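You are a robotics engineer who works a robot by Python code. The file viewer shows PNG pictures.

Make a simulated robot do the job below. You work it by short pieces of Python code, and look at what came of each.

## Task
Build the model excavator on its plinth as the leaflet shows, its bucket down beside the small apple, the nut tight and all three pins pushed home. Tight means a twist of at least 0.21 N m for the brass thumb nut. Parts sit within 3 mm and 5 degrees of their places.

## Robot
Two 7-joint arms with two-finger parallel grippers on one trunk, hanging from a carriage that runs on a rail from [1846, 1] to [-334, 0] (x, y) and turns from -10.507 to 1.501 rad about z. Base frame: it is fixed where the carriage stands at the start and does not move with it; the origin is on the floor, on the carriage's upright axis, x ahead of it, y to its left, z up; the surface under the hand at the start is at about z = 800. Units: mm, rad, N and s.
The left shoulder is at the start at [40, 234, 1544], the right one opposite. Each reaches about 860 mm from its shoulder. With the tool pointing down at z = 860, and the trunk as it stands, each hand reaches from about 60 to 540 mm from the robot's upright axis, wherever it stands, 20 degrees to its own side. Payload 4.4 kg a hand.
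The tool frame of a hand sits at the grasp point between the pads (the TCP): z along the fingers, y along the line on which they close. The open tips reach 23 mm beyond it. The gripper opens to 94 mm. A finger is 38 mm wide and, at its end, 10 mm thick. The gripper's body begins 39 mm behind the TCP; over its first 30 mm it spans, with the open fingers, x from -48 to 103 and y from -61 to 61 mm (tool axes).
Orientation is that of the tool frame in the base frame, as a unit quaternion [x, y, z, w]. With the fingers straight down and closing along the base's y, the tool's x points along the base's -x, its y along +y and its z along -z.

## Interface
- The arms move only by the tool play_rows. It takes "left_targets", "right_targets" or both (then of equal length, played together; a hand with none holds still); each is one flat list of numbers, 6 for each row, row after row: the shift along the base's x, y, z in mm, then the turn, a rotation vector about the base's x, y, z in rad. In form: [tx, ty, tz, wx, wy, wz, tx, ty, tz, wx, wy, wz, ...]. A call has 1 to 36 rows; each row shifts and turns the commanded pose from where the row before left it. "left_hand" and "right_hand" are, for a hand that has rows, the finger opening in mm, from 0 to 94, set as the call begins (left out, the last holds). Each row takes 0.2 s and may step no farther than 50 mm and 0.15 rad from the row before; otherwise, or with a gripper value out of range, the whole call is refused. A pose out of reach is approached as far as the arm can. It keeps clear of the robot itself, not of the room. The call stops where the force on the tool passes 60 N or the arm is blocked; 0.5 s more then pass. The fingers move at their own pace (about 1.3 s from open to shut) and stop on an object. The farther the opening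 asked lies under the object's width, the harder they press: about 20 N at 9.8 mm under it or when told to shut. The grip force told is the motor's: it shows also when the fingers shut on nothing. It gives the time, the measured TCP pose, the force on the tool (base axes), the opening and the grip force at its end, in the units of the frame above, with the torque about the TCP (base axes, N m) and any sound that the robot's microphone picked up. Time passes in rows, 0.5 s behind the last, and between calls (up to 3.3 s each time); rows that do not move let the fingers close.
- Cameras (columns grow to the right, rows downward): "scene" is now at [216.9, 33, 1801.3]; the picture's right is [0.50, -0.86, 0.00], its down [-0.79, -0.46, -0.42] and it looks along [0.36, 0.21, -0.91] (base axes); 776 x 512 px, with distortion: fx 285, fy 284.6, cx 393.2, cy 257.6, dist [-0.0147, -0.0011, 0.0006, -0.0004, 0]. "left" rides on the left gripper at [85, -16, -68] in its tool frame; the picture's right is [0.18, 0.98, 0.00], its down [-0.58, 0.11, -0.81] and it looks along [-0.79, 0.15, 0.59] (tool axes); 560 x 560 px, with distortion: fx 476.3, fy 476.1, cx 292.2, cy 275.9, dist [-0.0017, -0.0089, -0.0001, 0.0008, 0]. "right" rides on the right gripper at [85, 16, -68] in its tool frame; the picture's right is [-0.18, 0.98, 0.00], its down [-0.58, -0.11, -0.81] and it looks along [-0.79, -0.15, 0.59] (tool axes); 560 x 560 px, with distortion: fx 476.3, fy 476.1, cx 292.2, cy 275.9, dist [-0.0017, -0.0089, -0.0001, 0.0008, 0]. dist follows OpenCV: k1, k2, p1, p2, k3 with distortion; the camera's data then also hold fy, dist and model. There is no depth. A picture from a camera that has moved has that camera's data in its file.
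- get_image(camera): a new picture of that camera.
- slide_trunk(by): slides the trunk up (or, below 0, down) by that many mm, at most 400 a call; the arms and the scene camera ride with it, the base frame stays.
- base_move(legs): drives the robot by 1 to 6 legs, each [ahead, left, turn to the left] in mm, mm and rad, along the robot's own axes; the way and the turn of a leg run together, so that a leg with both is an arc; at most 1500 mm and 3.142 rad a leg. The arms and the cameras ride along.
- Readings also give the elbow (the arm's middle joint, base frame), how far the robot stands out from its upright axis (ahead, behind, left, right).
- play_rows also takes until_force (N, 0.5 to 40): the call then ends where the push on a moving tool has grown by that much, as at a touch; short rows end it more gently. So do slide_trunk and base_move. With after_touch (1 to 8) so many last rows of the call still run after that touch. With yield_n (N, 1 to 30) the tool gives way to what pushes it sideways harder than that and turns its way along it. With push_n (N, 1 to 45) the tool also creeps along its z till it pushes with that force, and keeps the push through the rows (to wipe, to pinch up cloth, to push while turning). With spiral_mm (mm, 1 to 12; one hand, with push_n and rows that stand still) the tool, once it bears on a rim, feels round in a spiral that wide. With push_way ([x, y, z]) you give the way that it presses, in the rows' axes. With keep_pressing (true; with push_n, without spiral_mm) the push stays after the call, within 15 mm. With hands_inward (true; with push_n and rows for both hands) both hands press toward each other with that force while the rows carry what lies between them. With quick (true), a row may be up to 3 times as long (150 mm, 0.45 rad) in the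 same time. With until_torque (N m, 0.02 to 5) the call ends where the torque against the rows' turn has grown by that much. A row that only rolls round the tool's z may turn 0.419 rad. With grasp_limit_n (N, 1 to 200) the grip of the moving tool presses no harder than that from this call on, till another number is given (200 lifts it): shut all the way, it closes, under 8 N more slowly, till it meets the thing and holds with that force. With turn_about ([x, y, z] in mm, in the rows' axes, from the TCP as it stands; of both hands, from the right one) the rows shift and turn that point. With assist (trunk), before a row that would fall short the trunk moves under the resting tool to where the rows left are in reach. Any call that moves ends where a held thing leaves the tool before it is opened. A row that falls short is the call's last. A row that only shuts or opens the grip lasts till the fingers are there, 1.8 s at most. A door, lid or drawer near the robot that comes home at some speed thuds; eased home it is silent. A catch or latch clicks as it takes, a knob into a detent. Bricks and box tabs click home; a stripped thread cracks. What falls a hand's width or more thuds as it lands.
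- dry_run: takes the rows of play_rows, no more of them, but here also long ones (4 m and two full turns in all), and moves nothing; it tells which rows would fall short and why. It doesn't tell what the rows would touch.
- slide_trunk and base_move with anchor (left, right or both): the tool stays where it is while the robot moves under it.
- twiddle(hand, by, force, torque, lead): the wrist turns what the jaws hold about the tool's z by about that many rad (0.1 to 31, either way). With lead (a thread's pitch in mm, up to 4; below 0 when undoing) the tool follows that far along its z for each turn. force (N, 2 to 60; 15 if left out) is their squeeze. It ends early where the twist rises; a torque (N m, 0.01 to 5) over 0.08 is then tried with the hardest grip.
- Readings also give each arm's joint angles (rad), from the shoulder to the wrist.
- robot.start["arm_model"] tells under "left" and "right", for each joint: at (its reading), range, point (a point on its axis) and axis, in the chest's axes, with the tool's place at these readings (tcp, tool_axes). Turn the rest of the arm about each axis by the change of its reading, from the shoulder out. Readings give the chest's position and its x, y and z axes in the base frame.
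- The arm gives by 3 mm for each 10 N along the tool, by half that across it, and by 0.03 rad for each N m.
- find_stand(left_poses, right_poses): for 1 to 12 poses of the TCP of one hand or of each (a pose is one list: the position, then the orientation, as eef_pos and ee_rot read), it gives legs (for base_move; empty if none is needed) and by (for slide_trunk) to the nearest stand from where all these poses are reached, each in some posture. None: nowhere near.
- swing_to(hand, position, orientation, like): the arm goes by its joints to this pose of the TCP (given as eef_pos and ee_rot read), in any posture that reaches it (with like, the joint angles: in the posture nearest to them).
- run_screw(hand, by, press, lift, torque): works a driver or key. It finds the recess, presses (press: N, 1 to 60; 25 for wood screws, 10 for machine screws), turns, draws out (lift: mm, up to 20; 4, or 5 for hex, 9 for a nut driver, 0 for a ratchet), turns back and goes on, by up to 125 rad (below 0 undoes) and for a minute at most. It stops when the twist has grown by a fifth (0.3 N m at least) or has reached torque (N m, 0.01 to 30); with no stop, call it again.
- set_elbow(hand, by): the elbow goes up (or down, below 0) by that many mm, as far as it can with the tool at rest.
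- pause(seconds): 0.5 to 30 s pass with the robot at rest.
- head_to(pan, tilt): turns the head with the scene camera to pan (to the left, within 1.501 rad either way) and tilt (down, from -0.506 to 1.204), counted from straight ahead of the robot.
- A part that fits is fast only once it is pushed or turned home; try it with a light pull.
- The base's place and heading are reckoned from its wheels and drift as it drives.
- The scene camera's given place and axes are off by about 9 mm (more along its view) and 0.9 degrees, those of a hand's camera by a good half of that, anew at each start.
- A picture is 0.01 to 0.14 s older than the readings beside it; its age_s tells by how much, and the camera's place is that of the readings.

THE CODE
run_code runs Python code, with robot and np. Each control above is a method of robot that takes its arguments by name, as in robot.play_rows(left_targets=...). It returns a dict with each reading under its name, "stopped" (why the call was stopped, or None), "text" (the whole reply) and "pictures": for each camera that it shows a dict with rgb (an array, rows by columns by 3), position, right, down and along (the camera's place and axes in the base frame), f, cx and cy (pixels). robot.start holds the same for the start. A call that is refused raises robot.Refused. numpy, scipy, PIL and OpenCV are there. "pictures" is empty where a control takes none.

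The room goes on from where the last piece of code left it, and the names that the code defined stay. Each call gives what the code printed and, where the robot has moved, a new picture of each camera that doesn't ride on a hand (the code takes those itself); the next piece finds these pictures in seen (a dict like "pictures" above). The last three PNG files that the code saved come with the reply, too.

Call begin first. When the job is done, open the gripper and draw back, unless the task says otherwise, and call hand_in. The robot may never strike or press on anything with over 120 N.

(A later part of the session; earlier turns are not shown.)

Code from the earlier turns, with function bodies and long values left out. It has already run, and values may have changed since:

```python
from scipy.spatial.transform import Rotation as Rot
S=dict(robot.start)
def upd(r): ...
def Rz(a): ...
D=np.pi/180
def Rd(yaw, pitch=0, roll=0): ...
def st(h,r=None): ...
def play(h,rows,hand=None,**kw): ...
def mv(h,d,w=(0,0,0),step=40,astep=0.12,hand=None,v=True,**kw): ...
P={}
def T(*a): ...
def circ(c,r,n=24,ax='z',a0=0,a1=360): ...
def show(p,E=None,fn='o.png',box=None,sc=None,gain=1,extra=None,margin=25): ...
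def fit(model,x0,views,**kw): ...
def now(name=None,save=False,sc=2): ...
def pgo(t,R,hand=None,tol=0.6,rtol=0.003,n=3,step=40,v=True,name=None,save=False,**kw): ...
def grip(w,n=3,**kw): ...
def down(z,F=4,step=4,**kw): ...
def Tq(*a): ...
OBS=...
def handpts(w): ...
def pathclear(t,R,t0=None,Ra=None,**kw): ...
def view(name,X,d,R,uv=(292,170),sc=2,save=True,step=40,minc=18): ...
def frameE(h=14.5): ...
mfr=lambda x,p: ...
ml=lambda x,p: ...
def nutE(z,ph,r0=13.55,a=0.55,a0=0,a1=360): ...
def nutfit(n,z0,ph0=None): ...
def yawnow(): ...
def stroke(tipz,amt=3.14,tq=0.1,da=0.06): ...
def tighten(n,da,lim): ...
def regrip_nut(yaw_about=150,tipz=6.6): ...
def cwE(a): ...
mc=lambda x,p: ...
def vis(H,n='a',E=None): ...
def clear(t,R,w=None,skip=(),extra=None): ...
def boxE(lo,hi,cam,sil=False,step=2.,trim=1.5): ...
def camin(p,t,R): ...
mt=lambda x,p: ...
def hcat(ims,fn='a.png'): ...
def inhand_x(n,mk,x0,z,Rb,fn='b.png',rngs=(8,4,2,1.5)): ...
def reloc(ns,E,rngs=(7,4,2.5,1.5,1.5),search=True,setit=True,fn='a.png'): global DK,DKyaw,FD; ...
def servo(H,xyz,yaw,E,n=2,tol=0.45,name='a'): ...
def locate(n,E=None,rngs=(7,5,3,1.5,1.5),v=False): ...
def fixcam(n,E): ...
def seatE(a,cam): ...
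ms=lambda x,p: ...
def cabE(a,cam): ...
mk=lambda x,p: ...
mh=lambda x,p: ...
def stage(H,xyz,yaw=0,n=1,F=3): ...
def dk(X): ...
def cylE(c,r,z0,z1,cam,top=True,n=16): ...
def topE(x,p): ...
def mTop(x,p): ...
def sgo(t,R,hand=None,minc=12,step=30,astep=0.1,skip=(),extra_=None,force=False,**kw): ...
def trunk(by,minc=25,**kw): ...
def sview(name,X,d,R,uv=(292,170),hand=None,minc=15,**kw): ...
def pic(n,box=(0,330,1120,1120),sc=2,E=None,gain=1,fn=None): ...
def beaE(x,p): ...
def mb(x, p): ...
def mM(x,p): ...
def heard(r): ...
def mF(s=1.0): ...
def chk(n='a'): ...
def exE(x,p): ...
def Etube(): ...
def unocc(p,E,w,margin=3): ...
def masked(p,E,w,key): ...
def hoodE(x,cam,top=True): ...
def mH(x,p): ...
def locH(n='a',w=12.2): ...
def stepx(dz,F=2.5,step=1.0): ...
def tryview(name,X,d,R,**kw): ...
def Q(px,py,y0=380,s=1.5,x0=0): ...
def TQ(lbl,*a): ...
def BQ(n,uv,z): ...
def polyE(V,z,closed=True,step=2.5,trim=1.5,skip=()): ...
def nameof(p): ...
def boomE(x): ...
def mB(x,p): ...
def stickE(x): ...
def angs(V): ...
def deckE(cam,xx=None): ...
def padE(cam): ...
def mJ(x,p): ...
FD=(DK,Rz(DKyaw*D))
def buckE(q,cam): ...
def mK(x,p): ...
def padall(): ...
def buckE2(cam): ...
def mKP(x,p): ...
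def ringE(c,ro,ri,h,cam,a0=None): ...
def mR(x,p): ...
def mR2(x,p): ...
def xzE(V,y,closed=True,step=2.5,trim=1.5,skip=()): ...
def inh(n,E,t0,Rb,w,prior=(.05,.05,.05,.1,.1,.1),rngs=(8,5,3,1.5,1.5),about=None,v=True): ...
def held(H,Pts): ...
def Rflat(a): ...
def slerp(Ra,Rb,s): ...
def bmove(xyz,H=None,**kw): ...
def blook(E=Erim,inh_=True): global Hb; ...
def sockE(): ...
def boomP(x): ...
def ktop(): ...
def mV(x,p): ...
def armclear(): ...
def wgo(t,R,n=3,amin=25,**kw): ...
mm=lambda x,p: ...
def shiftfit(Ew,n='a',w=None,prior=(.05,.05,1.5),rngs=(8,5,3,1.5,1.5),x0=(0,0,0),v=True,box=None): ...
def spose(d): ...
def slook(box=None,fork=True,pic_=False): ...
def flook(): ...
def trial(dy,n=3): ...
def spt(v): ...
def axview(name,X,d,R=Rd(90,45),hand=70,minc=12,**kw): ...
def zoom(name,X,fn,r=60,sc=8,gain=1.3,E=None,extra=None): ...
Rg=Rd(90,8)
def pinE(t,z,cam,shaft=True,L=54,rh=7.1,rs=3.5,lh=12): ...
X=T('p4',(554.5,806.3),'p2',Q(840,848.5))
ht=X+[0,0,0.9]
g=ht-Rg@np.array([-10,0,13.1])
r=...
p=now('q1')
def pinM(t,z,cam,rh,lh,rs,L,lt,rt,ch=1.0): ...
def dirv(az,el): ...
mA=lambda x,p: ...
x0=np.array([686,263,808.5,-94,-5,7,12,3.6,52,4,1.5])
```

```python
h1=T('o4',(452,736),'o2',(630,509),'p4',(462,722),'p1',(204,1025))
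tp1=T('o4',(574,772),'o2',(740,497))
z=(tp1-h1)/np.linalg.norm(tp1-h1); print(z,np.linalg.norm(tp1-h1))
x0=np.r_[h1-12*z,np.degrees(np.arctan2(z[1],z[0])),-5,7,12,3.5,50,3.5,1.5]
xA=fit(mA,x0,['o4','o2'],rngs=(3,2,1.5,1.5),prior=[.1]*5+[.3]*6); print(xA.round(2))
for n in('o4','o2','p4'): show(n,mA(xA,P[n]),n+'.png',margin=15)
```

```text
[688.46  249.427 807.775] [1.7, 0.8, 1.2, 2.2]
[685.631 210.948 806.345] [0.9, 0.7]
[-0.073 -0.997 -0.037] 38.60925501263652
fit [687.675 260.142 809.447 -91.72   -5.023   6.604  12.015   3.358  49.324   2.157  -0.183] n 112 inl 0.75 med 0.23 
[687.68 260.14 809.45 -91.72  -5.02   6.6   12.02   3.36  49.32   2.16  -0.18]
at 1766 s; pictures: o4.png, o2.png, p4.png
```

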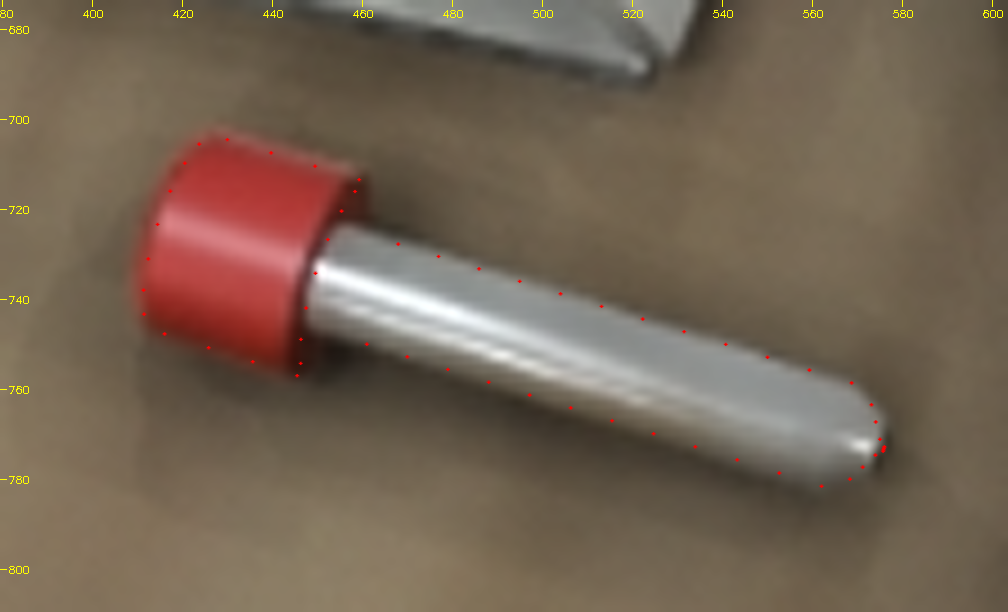

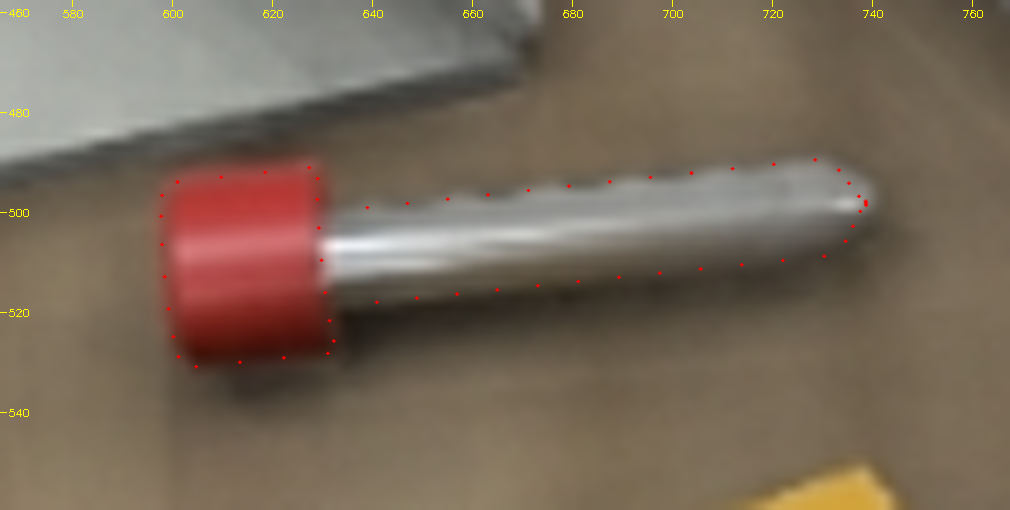

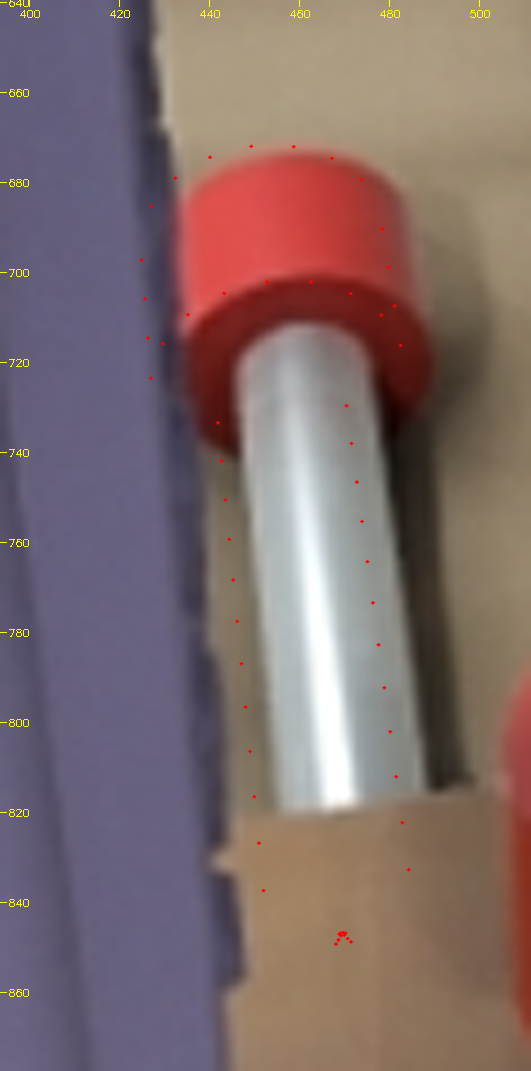

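```python
PD=[6.85,12,3.5,50,3,1.3]
def pin_tool(x): return np.array([x[0],x[1],x[2]]), np.array([np.sin(x[3]*D),np.sin(x[4]*D),np.cos(x[3]*D)])
def pin_w(x,p):
    t,z=pin_tool(x); return p['tp']+p['tR']@t, p['tR']@z
def pinfit(n,x0,prior=(.1,2,.1,.05,1),v=True,dims=False):
    p=P[n]; E0=pinM(*pin_w(x0,p),p['position'],*PD); keep=unocc(p,E0,S['right_grip_width']+0.5)
    m=lambda x,p: pinM(*pin_w(x,p),p['position'],*(x[5:] if dims else PD))[keep]
    x=fit(m,np.r_[x0,PD] if dims else x0,[n],rngs=(5,3,2,1.5,1.5),prior=list(prior)+([1,1,1,.3,1,1] if dims else []),v=v); return x,m(x,p)
xP,E=pinfit('q1',[-10.5,0,12,8,0]); show('q1',E,'a.png',box=(480,580,680,940),sc=7,gain=1.4)
x2,E=pinfit('q1',xP,dims=True); show('q1',E,'b.png',box=(480,580,680,940),sc=7,gain=1.4)
print(P['p5']['tR'].T@np.array([0,0,-1.]))
```

```text
fit [-12.628  -0.062  13.383   9.576   0.263] n 27 inl 0.89 med 0.23 
fit [-12.637  -0.09   13.404   9.673   0.391   6.894  11.841   3.55   49.528   3.194   1.63 ] n 26 inl 0.88 med 0.09 
[ 0.142 -0.005  0.99 ]
at 1766 s; pictures: a.png, b.png
```

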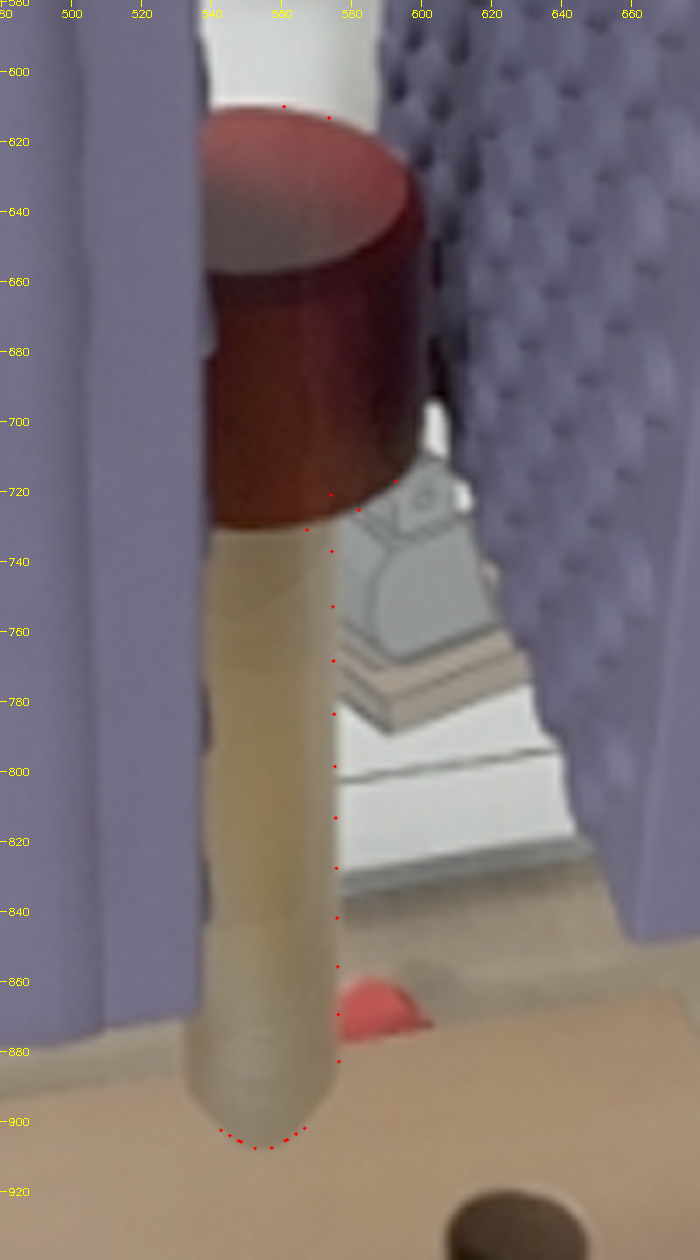

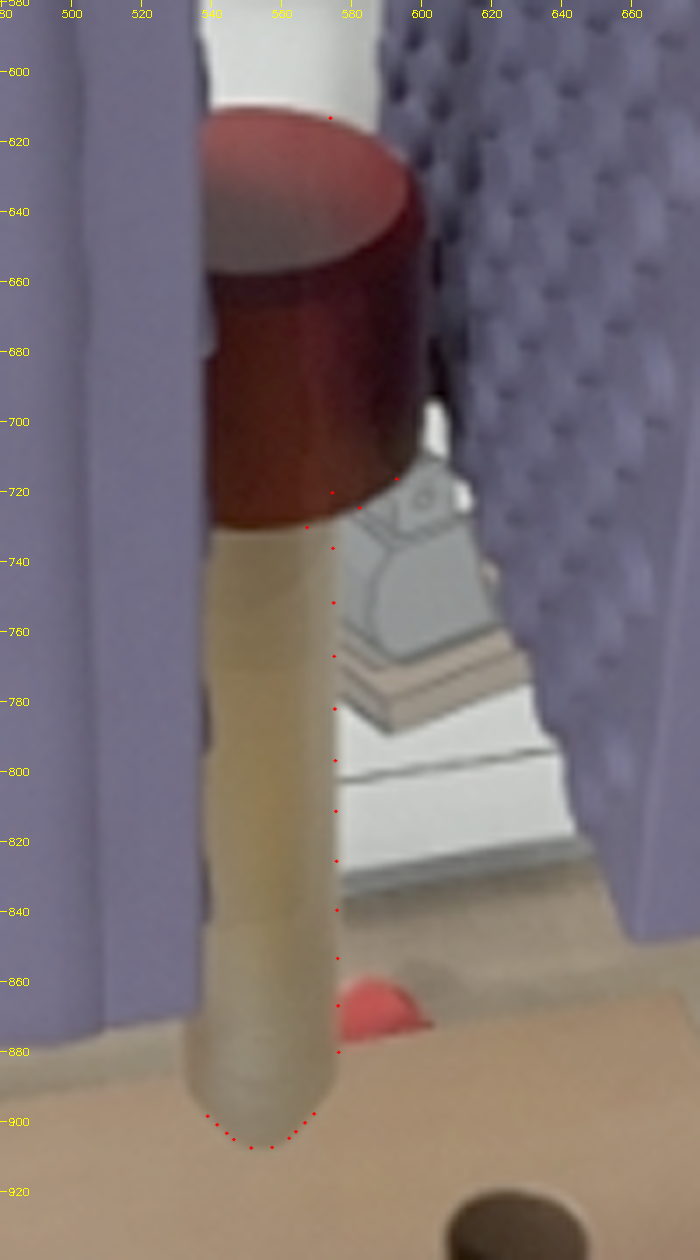

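```python
def Rins(a,yaw=0): return Rz(yaw*D)@np.array([[0,1,0],[np.sin(a*D),0,np.cos(a*D)],[np.cos(a*D),0,-np.sin(a*D)]])
print(np.linalg.det(Rins(9)))
OBS.pop('pinup',None)
def pinX(x):
    t,z=pin_tool(x); return t+np.outer([20,30,40,50],z)
wgo([880,60,1020],Rd(60,10),n=3,extra_=pinX(xP))
wgo([920,-270,1030],Rd(20,10,20),n=3,extra_=pinX(xP))
sgo([920,-270,1030],Rd(0,0,60),extra_=pinX(xP))
sgo([920,-260,1000],Rins(9),extra_=pinX(xP)); print(armclear(),S['right_joint angles'])
r=upd(robot.base_move(legs=[[-260,0,0]])); st('right',r)
mF(0.5); p=now('q2'); show('q2',pinM(*pin_w(xP,p),p['position'],*PD),'a.png',box=(0,380,1120,1120),sc=3)
```

```text
1.0000000000000002
  at [ 879.1   58.9 1018.4] arm ((206.5, 'exm'), [937.0, -282.0, 1161.0])
  at [ 919.8 -271.9 1030.4] arm ((320.6, 'cw'), [774.0, -586.0, 1332.0])
((307.5, 'table'), [705.0, -548.0, 1238.0]) [-0.014, 1.058, -0.85, 1.705, 2.615, -0.974, 0.916]
right t 1781.6 pos [ 660.4 -259.5 1000.1] yaw -89.7 z [-0.007  0.988 -0.155] F [0.3, 0.0, -0.5] T [0.01, 0.02, -0.01] w 12.7 gf 20.5 stop None
    j [-0.012, 1.058, -0.85, 1.707, 2.616, -0.974, 0.915] elb [446.8, -548.9, 1236.6] out [637.0, 94.0, 305.0, 629.0] base [397.5, -0.5, -0.004] chest z 1439.7
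mean F [-0.2, 0.5, -1.0] [-0.02, 0.02, 0.01]
at 1783 s; pictures: scene, a.png
```

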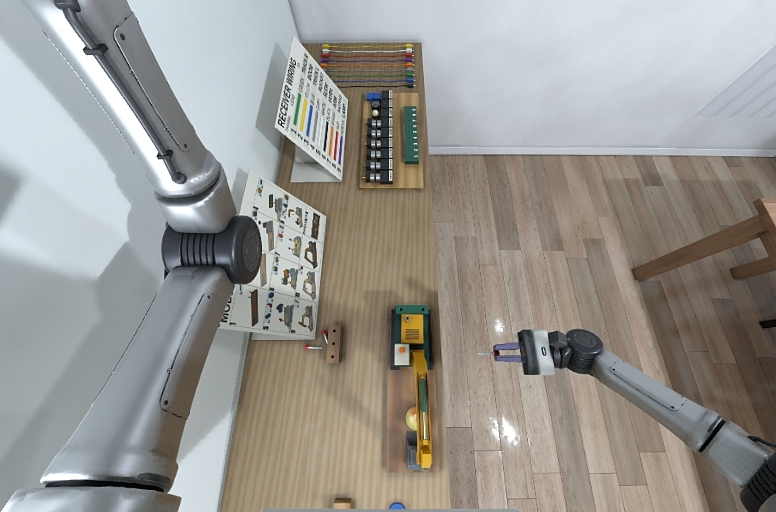

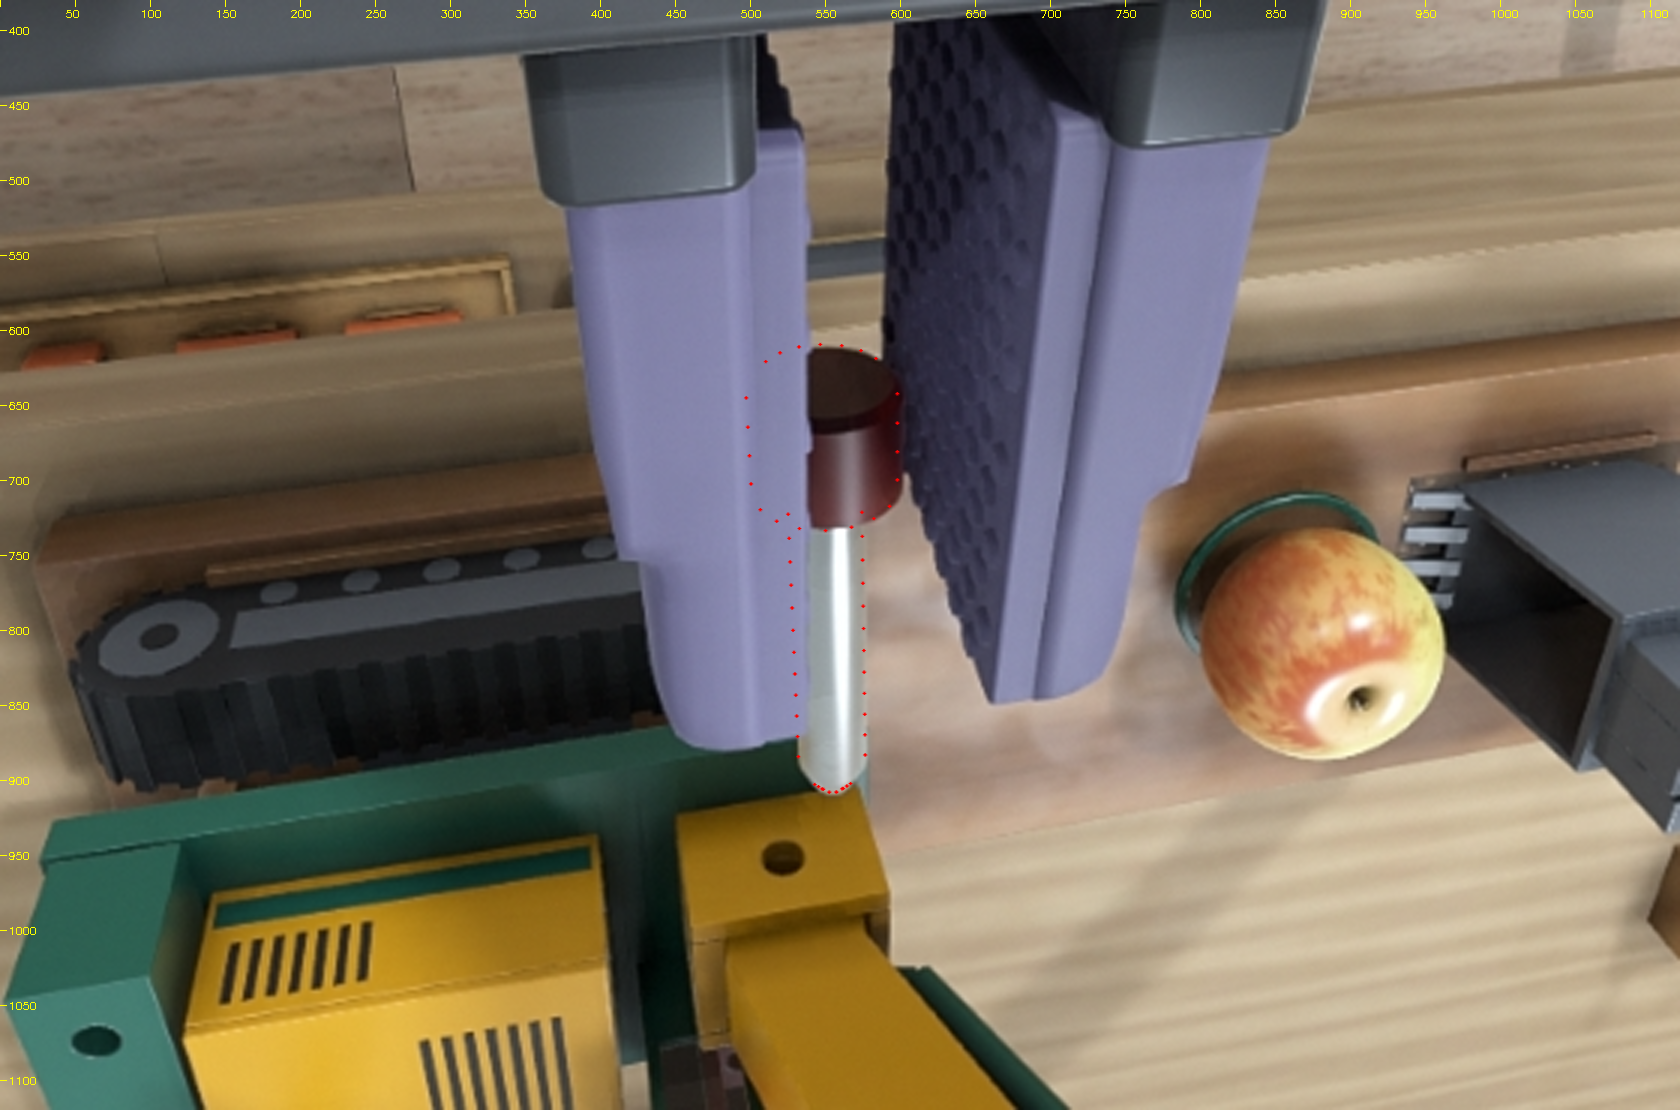

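```python
xP=np.array([-11.8,0,12.8,9.0,0.3])
def Rpin(x,dirw,roll=0):
    t,z=pin_tool(x); R=Rins(x[3]); a=R@z; dirw=np.array(dirw,float)/np.linalg.norm(dirw)
    return Rot.from_rotvec(dirw*roll*D).as_matrix()@Rot.from_rotvec(np.cross(a,dirw)).as_matrix()@R
def tcp_for(x,tipw,R): t,z=pin_tool(x); return np.array(tipw,float)-R@(t+PD[3]*z)
def tipnow(x,p): t,z=pin_w(x,p); return t+PD[3]*z,z
ay=FD[1][:,1]; H1=FD[0]+FD[1]@np.array([-55.1,-30.2,24.8]); print(H1,ay)
R1=Rpin(xP,ay)
sgo(tcp_for(xP,H1-ay*40+[0,0,25],R1),R1,extra_=pinX(xP),minc=8); mF(0.5); now('q3')
sgo(tcp_for(xP,H1-ay*16,R1),R1,extra_=pinX(xP),minc=5,step=8,until_force=3); mF(0.5); p=now('q4'); print(armclear())
for n in('q3','q4'): show(n,circ(H1,4.1,ax='y'),n+'.png',box=(380,760,740,1120),sc=6,gain=1.3)
```

```text
[653.18  -82.442 897.394] [0.01 1.   0.  ]
mean F [0.4, 0.1, -0.5] [-0.02, 0.01, -0.04]
mean F [0.7, 0.5, -0.7] [-0.04, -0.01, 0.02]
((167.0, 'tracks'), [451.0, -466.0, 1146.0])
at 1788 s; pictures: scene, q3.png, q4.png
```

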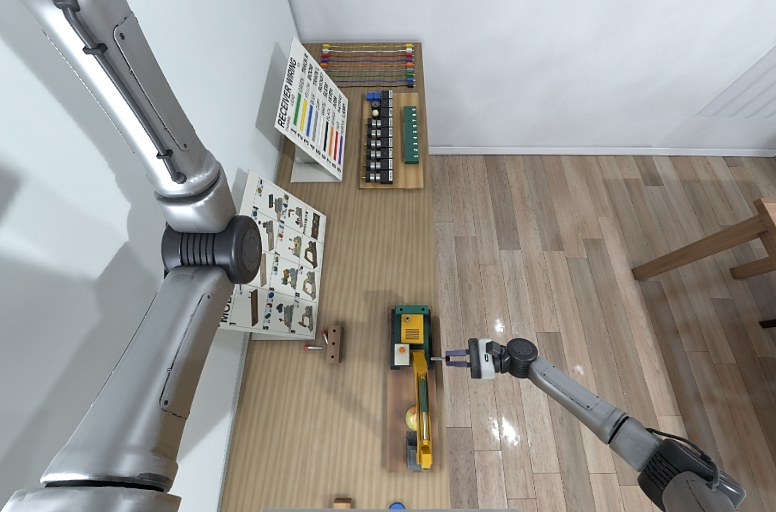

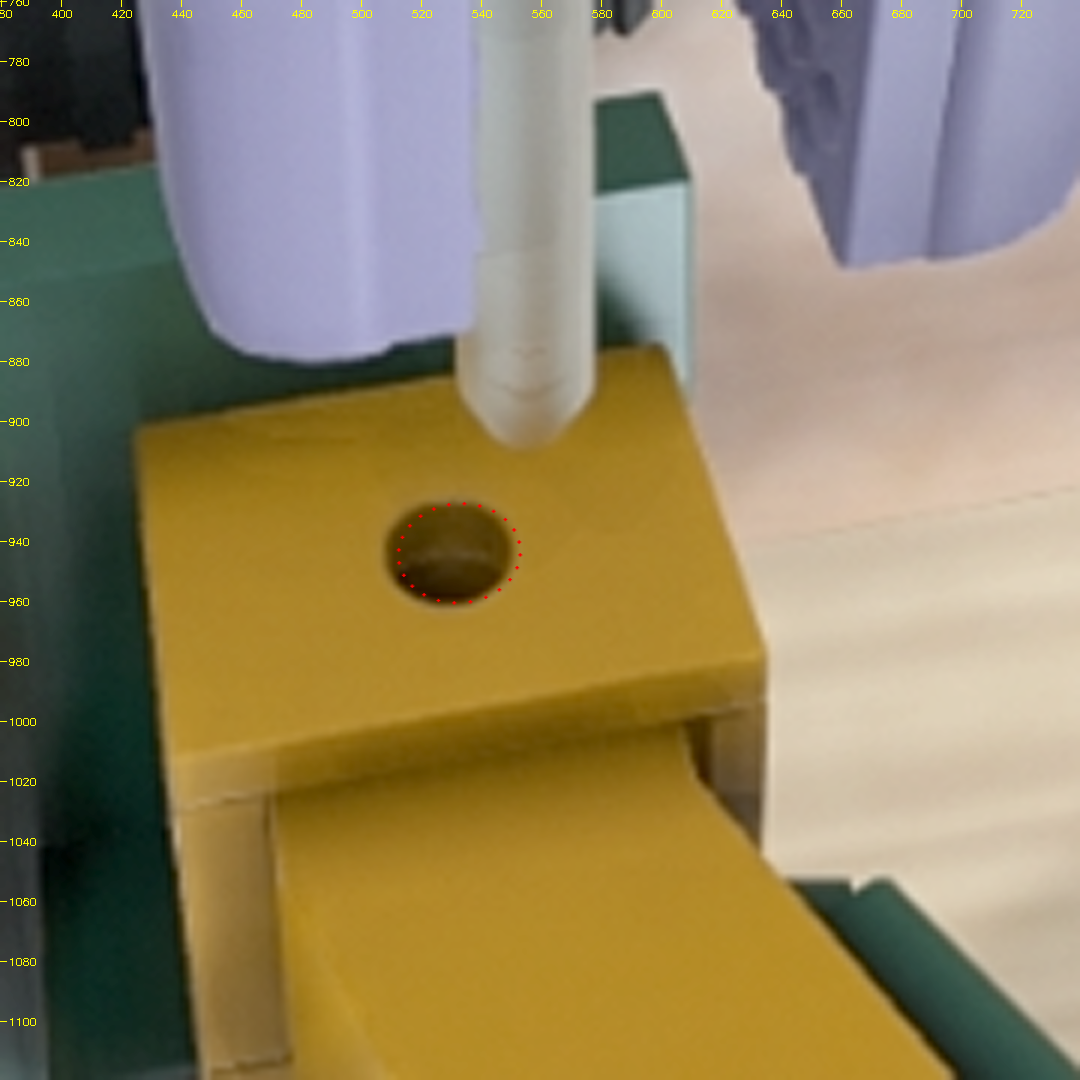

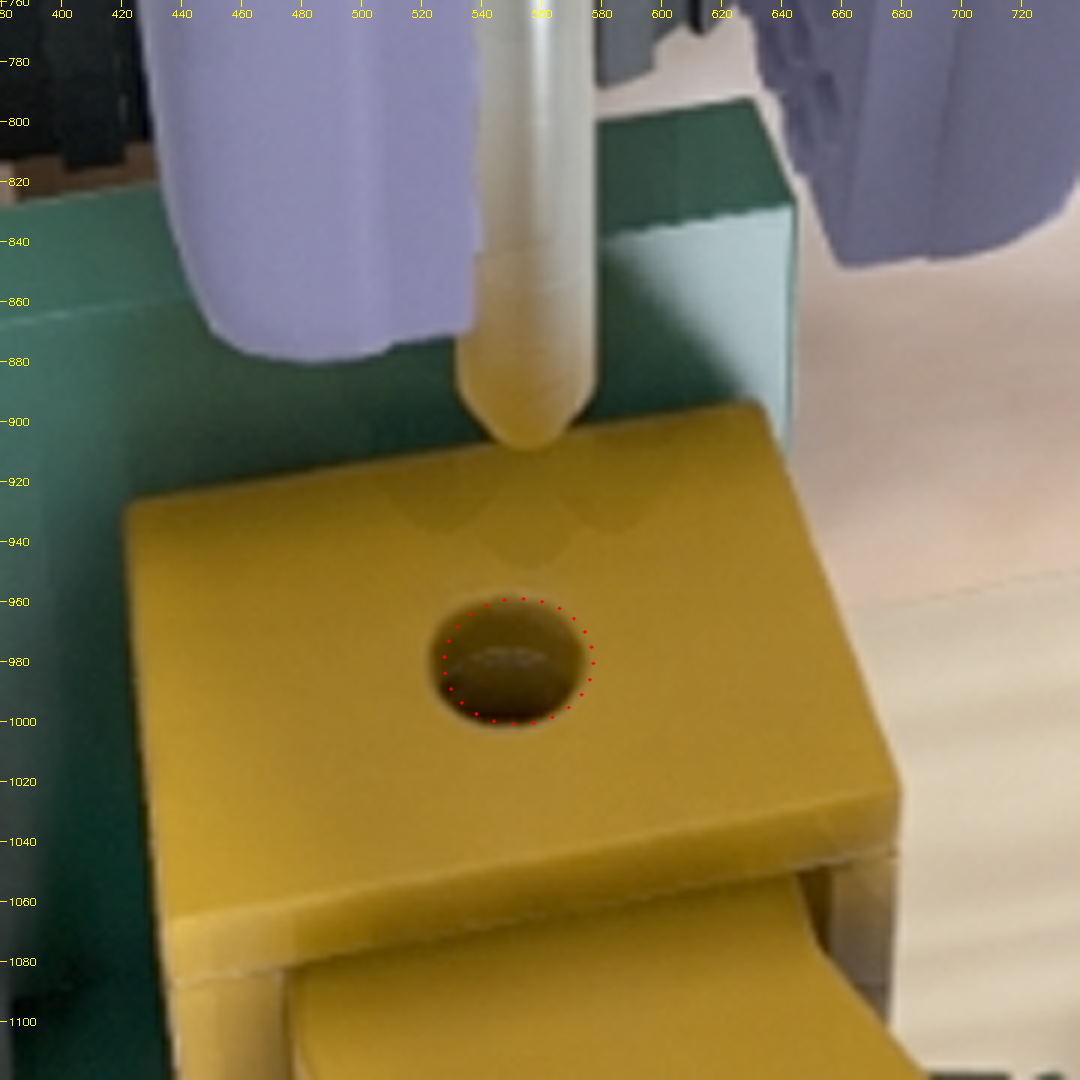

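```python
def holefit(n,H,r=4.2,arc=(0,360),v=False):
    p=P[n]; E0=circ(H,r,n=32,ax='y',a0=arc[0],a1=arc[1]); E0=E0[unocc(p,E0,S['right_grip_width'])]
    d=fit(lambda x,p:E0+np.array([x[0],0,x[1],0,0,0]),[0,0],[n],rngs=(6,4,2,1.5),prior=[.05,.05],v=v)
    return H+np.array([d[0],0,d[1]]),E0+np.array([d[0],0,d[1],0,0,0])
def aim(H,x,ay,n='a',fn='a.png',**kw):
    p=now(n); Hh,E=holefit(n,H,**kw); tip,z=tipnow(x,p); d=Hh-tip; s=d@ay; lat=d-s*ay
    print('  hole',Hh.round(2),'ahead %.1f'%s,'lateral',lat.round(2),'dir err',((z-ay)/D).round(1))
    show(n,E,fn,box=(420,760,700,1060),sc=6,gain=1.3,extra=pinM(*pin_w(x,p),p['position'],*PD)); return s,lat
xP2,_=pinfit('q4',xP,prior=(2,2,.3,1,1)); xP=xP2
s,lat=aim(H1,xP,ay)
r=mv('right',lat+ay*(s-4),step=3,until_force=3,v=False); heard(r); mF(0.5); s,lat=aim(H1,xP,ay,arc=(-30,210))
```

```text
fit [-11.702  -0.217  12.446   9.61    0.384] n 27 inl 0.93 med 0.16 
  hole [653.81 -82.44 897.29] ahead 16.6 lateral [ 1.69 -0.02  0.4 ] dir err [ 0.  -0.   0.3]
   ran [] F [0.5, 0.5, 0.4] T [0.0, -0.02, -0.02] pos [ 653.6 -146.5  909.8] w 12.7
mean F [0.5, 0.0, -0.1] [0.01, -0.02, -0.01]
  hole [654.07 -82.44 897.85] ahead 3.8 lateral [-0.03  0.   -0.02] dir err [ 0.  -0.   0.4]
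at 1791 s; pictures: scene, a.png
```

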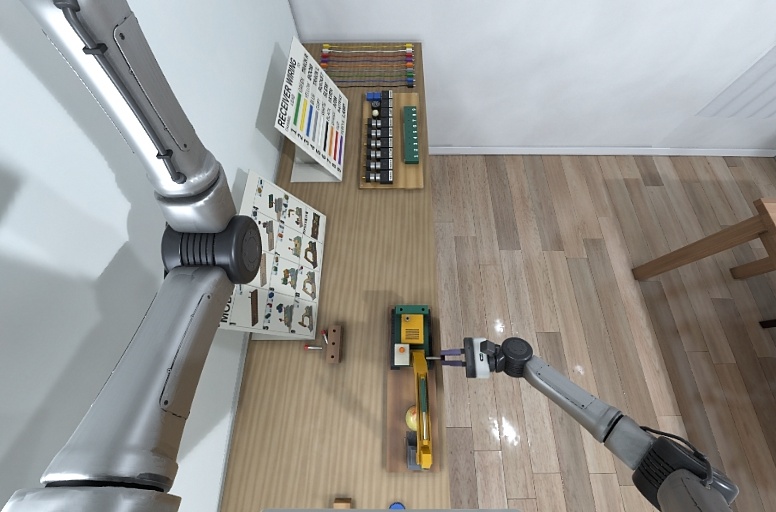

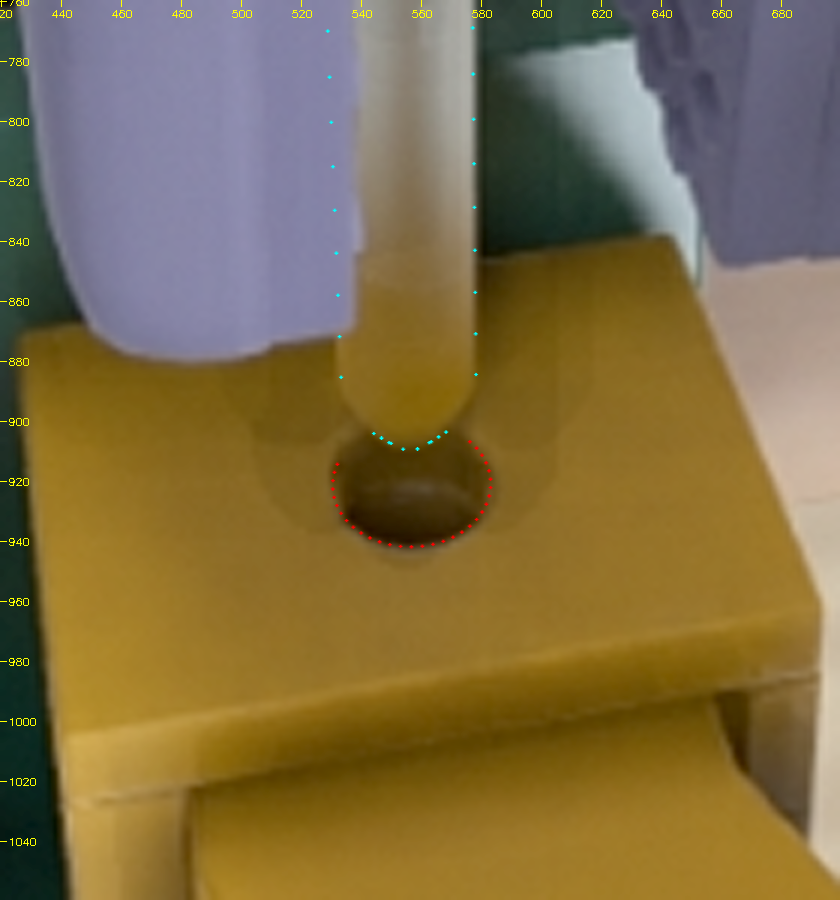

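```python
def feed(d,ay,F=3,step=1.0):
    n=max(1,int(round(d/step))); r=play('right',[list(ay*d/n)+[0,0,0]]*n,until_force=F); heard(r); return r
r=feed(8,ay); f=mF(0.6); s,lat=aim(H1,xP,ay,arc=(30,150),fn='a.png')
if not r['stopped']:
    r=feed(8,ay); f=mF(0.6); s,lat=aim(H1,xP,ay,arc=(30,150),fn='b.png')
```

```text
ran [] F [-0.2, 0.4, -0.2] T [-0.01, -0.03, -0.03] pos [ 653.1 -139.3  911.4] w 12.7
mean F [0.6, 0.3, 0.2] [0.0, 0.0, -0.02]
  hole [653.62 -82.44 896.8 ] ahead -3.6 lateral [-0.3   0.   -0.91] dir err [ 0.2 -0.   0.3]
   ran [] F [0.6, 0.3, -0.6] T [-0.03, 0.01, 0.01] pos [ 654.1 -130.6  911.2] w 12.7
mean F [-0.2, 0.5, -0.2] [-0.03, 0.02, 0.01]
  hole [653.71 -82.44 896.51] ahead -11.7 lateral [-0.24  0.   -1.25] dir err [ 0.1 -0.   0.3]
at 1797 s; pictures: scene, a.png, b.png
```

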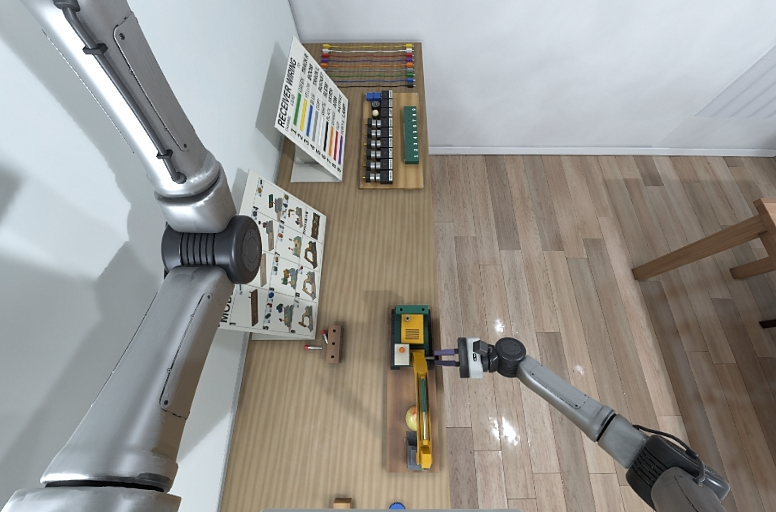

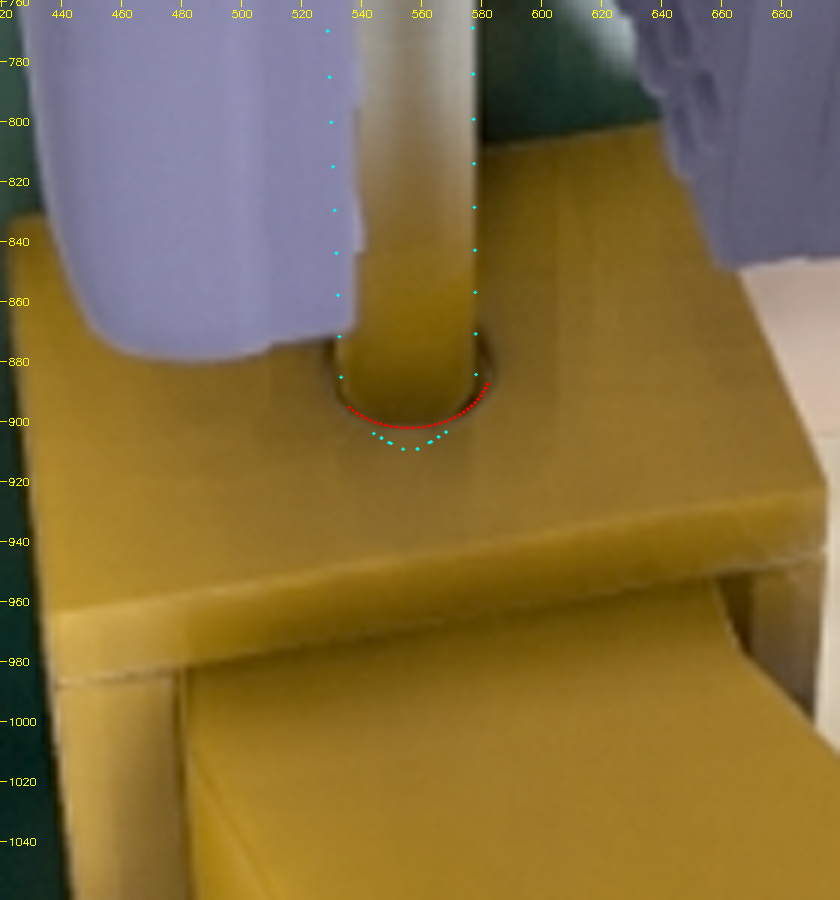

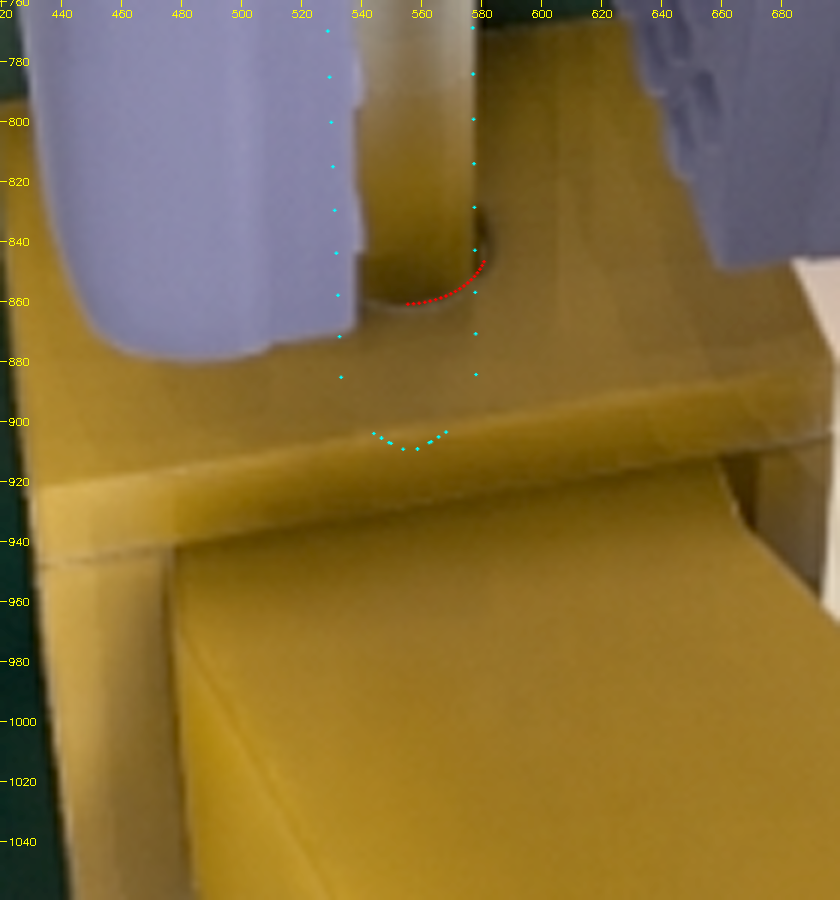

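```python
def depth(H,x,ay,n='a'):
    p=now(n); tip,z=tipnow(x,p); d=(tip-H)@ay; print('  depth %.1f'%d,'lat',(H-tip+d*ay).round(1)); return d
for i in range(4):
    r=feed(7,ay+[0,0,-0.015]); f=mF(0.6); d=depth(H1,xP,ay)
    if r['stopped'] or abs(f).max()>2: break
show('a',pinM(*pin_w(xP,P['a']),P['a']['position'],*PD),'a.png',box=(300,560,800,1060),sc=4,gain=1.3)
```

```text
ran [] F [-0.5, 0.5, -0.2] T [-0.04, -0.01, 0.0] pos [ 653.8 -126.   910.3] w 12.7
mean F [-0.6, -0.8, -0.8] [0.01, 0.01, 0.03]
  depth 18.0 lat [-1.   0.  -0.3]
   stop [] F [-0.3, 0.3, -2.0] T [0.02, 0.01, 0.01] pos [ 654.5 -120.1  910.2] w 12.7
mean F [-1.3, 0.4, -2.9] [-0.14, 0.03, 0.05]
  depth 23.1 lat [-1.3  0.   0.2]
at 1803 s; pictures: scene, a.png
```

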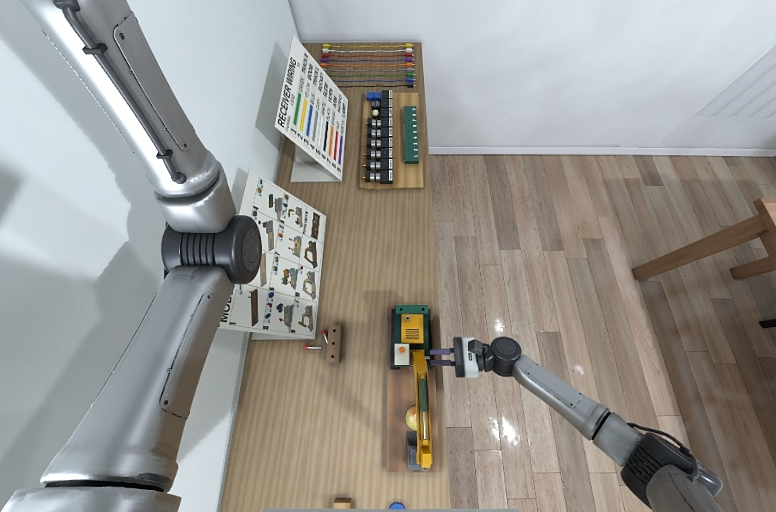

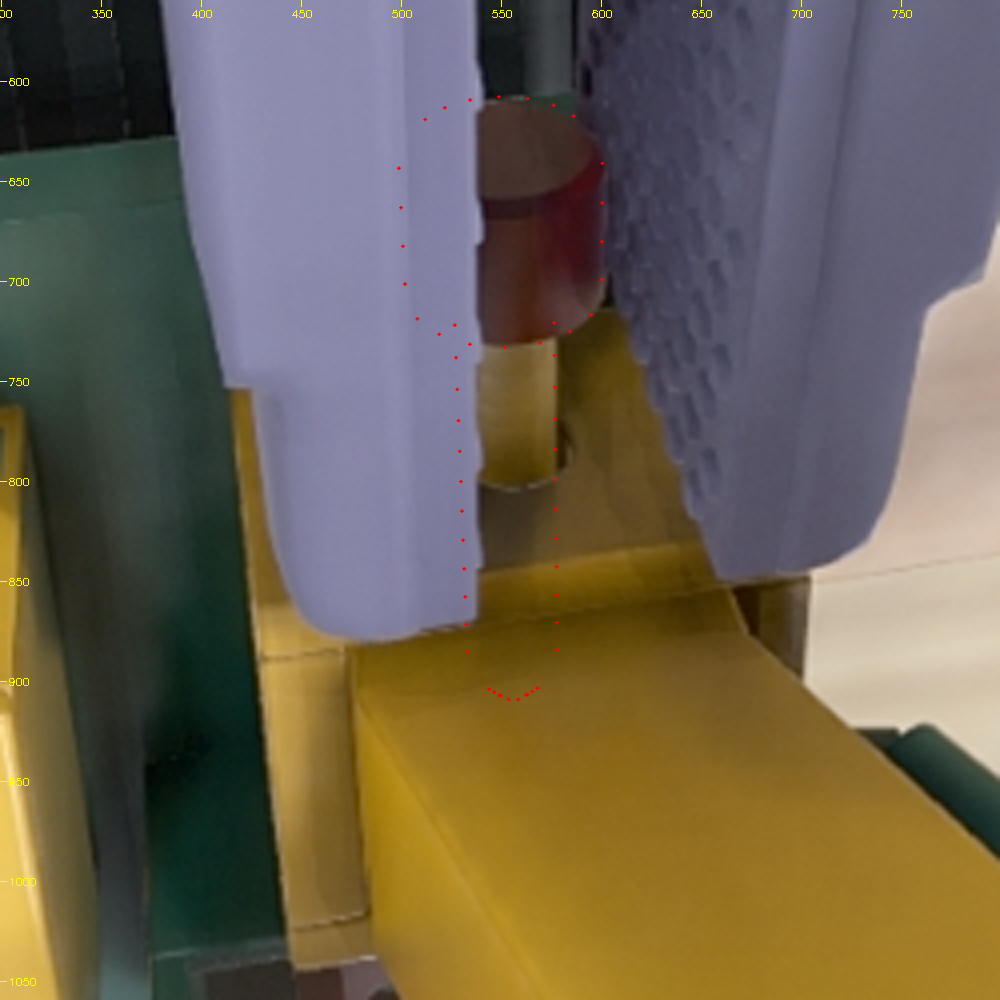

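```python
def relax(f,k=0.22,mx=0.8):
    d=np.clip(np.array([f[0],0,f[2]])*k,-mx,mx); play('right',[list(d/2)+[0,0,0]]*2)
relax(f); f=mF(0.6)
for i in range(4):
    if abs(f[[0,2]]).max()>1.2: relax(f); f=mF(0.6)
    r=feed(4,ay,F=4,step=0.8); f=mF(0.6); d=depth(H1,xP,ay)
    if f[1]<-2.5: break
show('a',pinM(*pin_w(xP,P['a']),P['a']['position'],*PD),'a.png',box=(300,560,800,1060),sc=4,gain=1.3)
```

```text
mean F [-0.6, 0.1, -1.1] [-0.03, -0.01, 0.0]
   ran [] F [-1.0, -0.4, -0.2] T [-0.03, 0.04, 0.05] pos [ 654.  -115.3  909.7] w 12.7
mean F [-2.9, -0.6, 1.3] [0.01, 0.04, 0.07]
  depth 27.2 lat [-1.4  0.  -0. ]
mean F [1.0, 0.6, -0.1] [-0.04, -0.01, 0.0]
   ran [] F [2.3, -0.9, -0.4] T [0.01, 0.01, -0.13] pos [ 651.4 -113.   910.3] w 12.7
mean F [2.1, 0.2, -0.2] [0.01, -0.02, -0.11]
  depth 30.0 lat [ 0.9 -0.  -0.6]
mean F [0.4, -0.3, 0.2] [-0.01, -0.05, -0.03]
   ran [] F [-0.1, 0.2, 0.3] T [0.02, -0.02, 0.0] pos [ 653.9 -107.6  910.5] w 12.7
mean F [0.4, 0.5, -0.1] [0.0, 0.02, -0.01]
  depth 35.7 lat [-0.2  0.  -0.1]
   ran [] F [-0.3, -4.1, -0.1] T [0.01, 0.0, -0.03] pos [ 654.  -106.   910.5] w 12.7
mean F [-0.5, -3.0, -0.3] [0.01, -0.01, -0.05]
  depth 37.5 lat [-0.5  0.  -0.5]
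at 1817 s; pictures: scene, a.png
```

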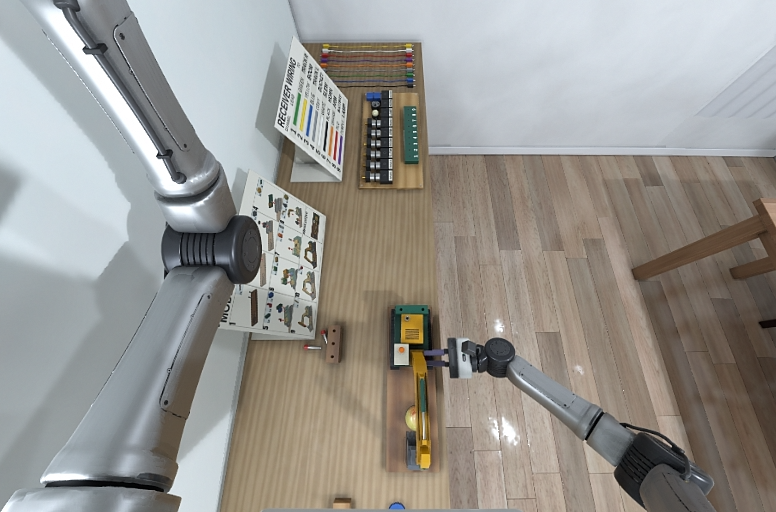

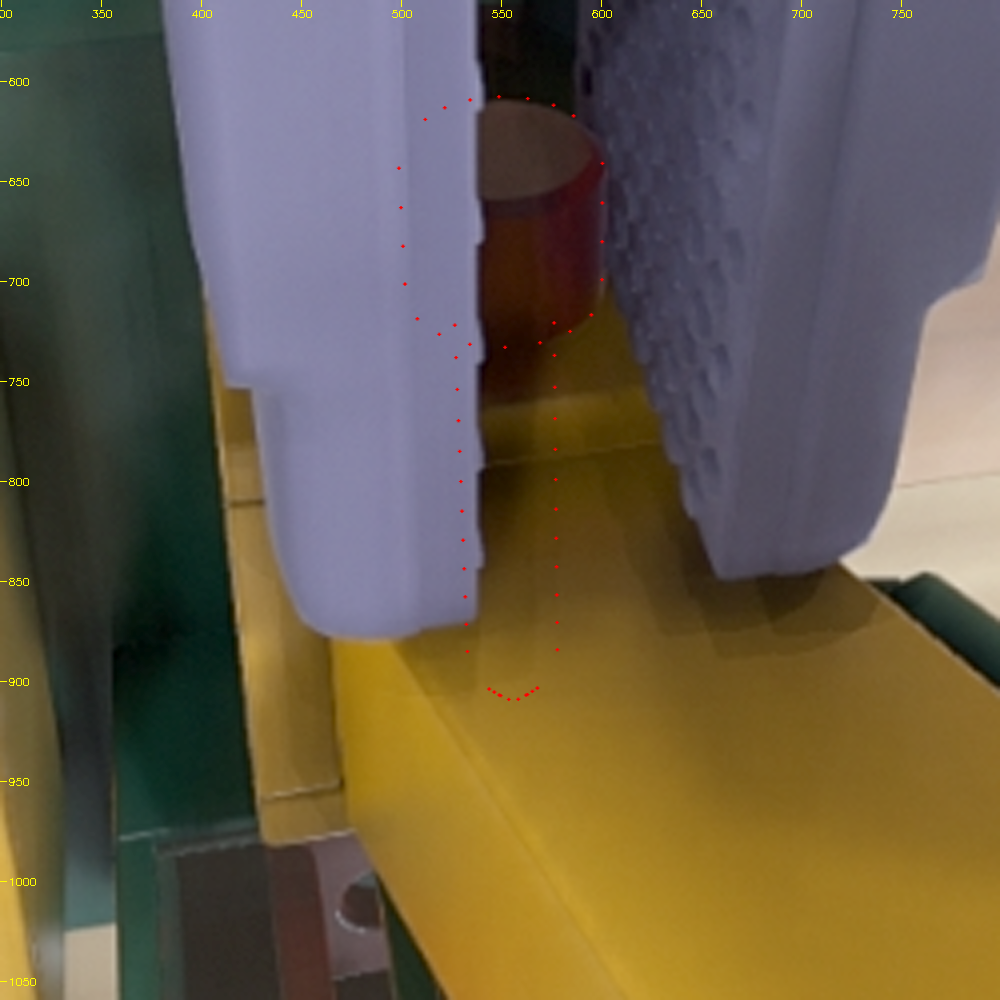

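```python
play('right',[list(-ay*0.3)+[0,0,0]]*2)
r=play('right',[[0]*6]*4,hand=26); heard(r)
r=play('right',[list(-ay*4)+[0,0,0]]*5); heard(r)
now('f1'); show('f1',None,'a.png',box=(300,560,800,1060),sc=4,gain=1.3)
grip(0,n=6); mF(0.6)
r=feed(14,ay,F=3,step=1.0); f=mF(0.6); now('f2'); print(P['f2']['tp'])
```

```text
ran [] F [-2.1, -1.7, 0.3] T [0.03, -0.02, -0.04] pos [ 652.  -104.7  910.4] w 25.4
   ran [] F [-0.3, 0.7, 1.1] T [-0.04, 0.0, -0.03] pos [ 653.9 -123.5  910.9] w 25.8
right t 1822.6 pos [ 653.7 -123.4  910.8] yaw -90.2 z [ 0.003  0.988 -0.157] F [-0.4, -0.1, -0.8] T [0.04, -0.01, 0.01] w 0.3 gf 15.1 stop None
    j [0.009, 0.679, -0.909, 1.511, 2.36, -0.86, 0.955] elb [452.6, -451.1, 1134.7] out [637.0, 94.0, 305.0, 534.0] base [397.0, -0.5, -0.004] chest z 1440.1
   >> right joints allow a turn about the tool's z of: [2.269, -4.189]
mean F [0.3, 0.5, 0.5] [0.01, -0.01, 0.0]
   stop [] F [-0.9, -0.4, 0.2] T [-0.01, -0.02, 0.02] pos [ 654.3 -115.2  909.3] w 0.3
mean F [0.7, -0.7, 0.5] [-0.02, 0.05, 0.01]
[ 654.282 -115.169  910.04 ]
at 1828 s; pictures: scene, a.png
```

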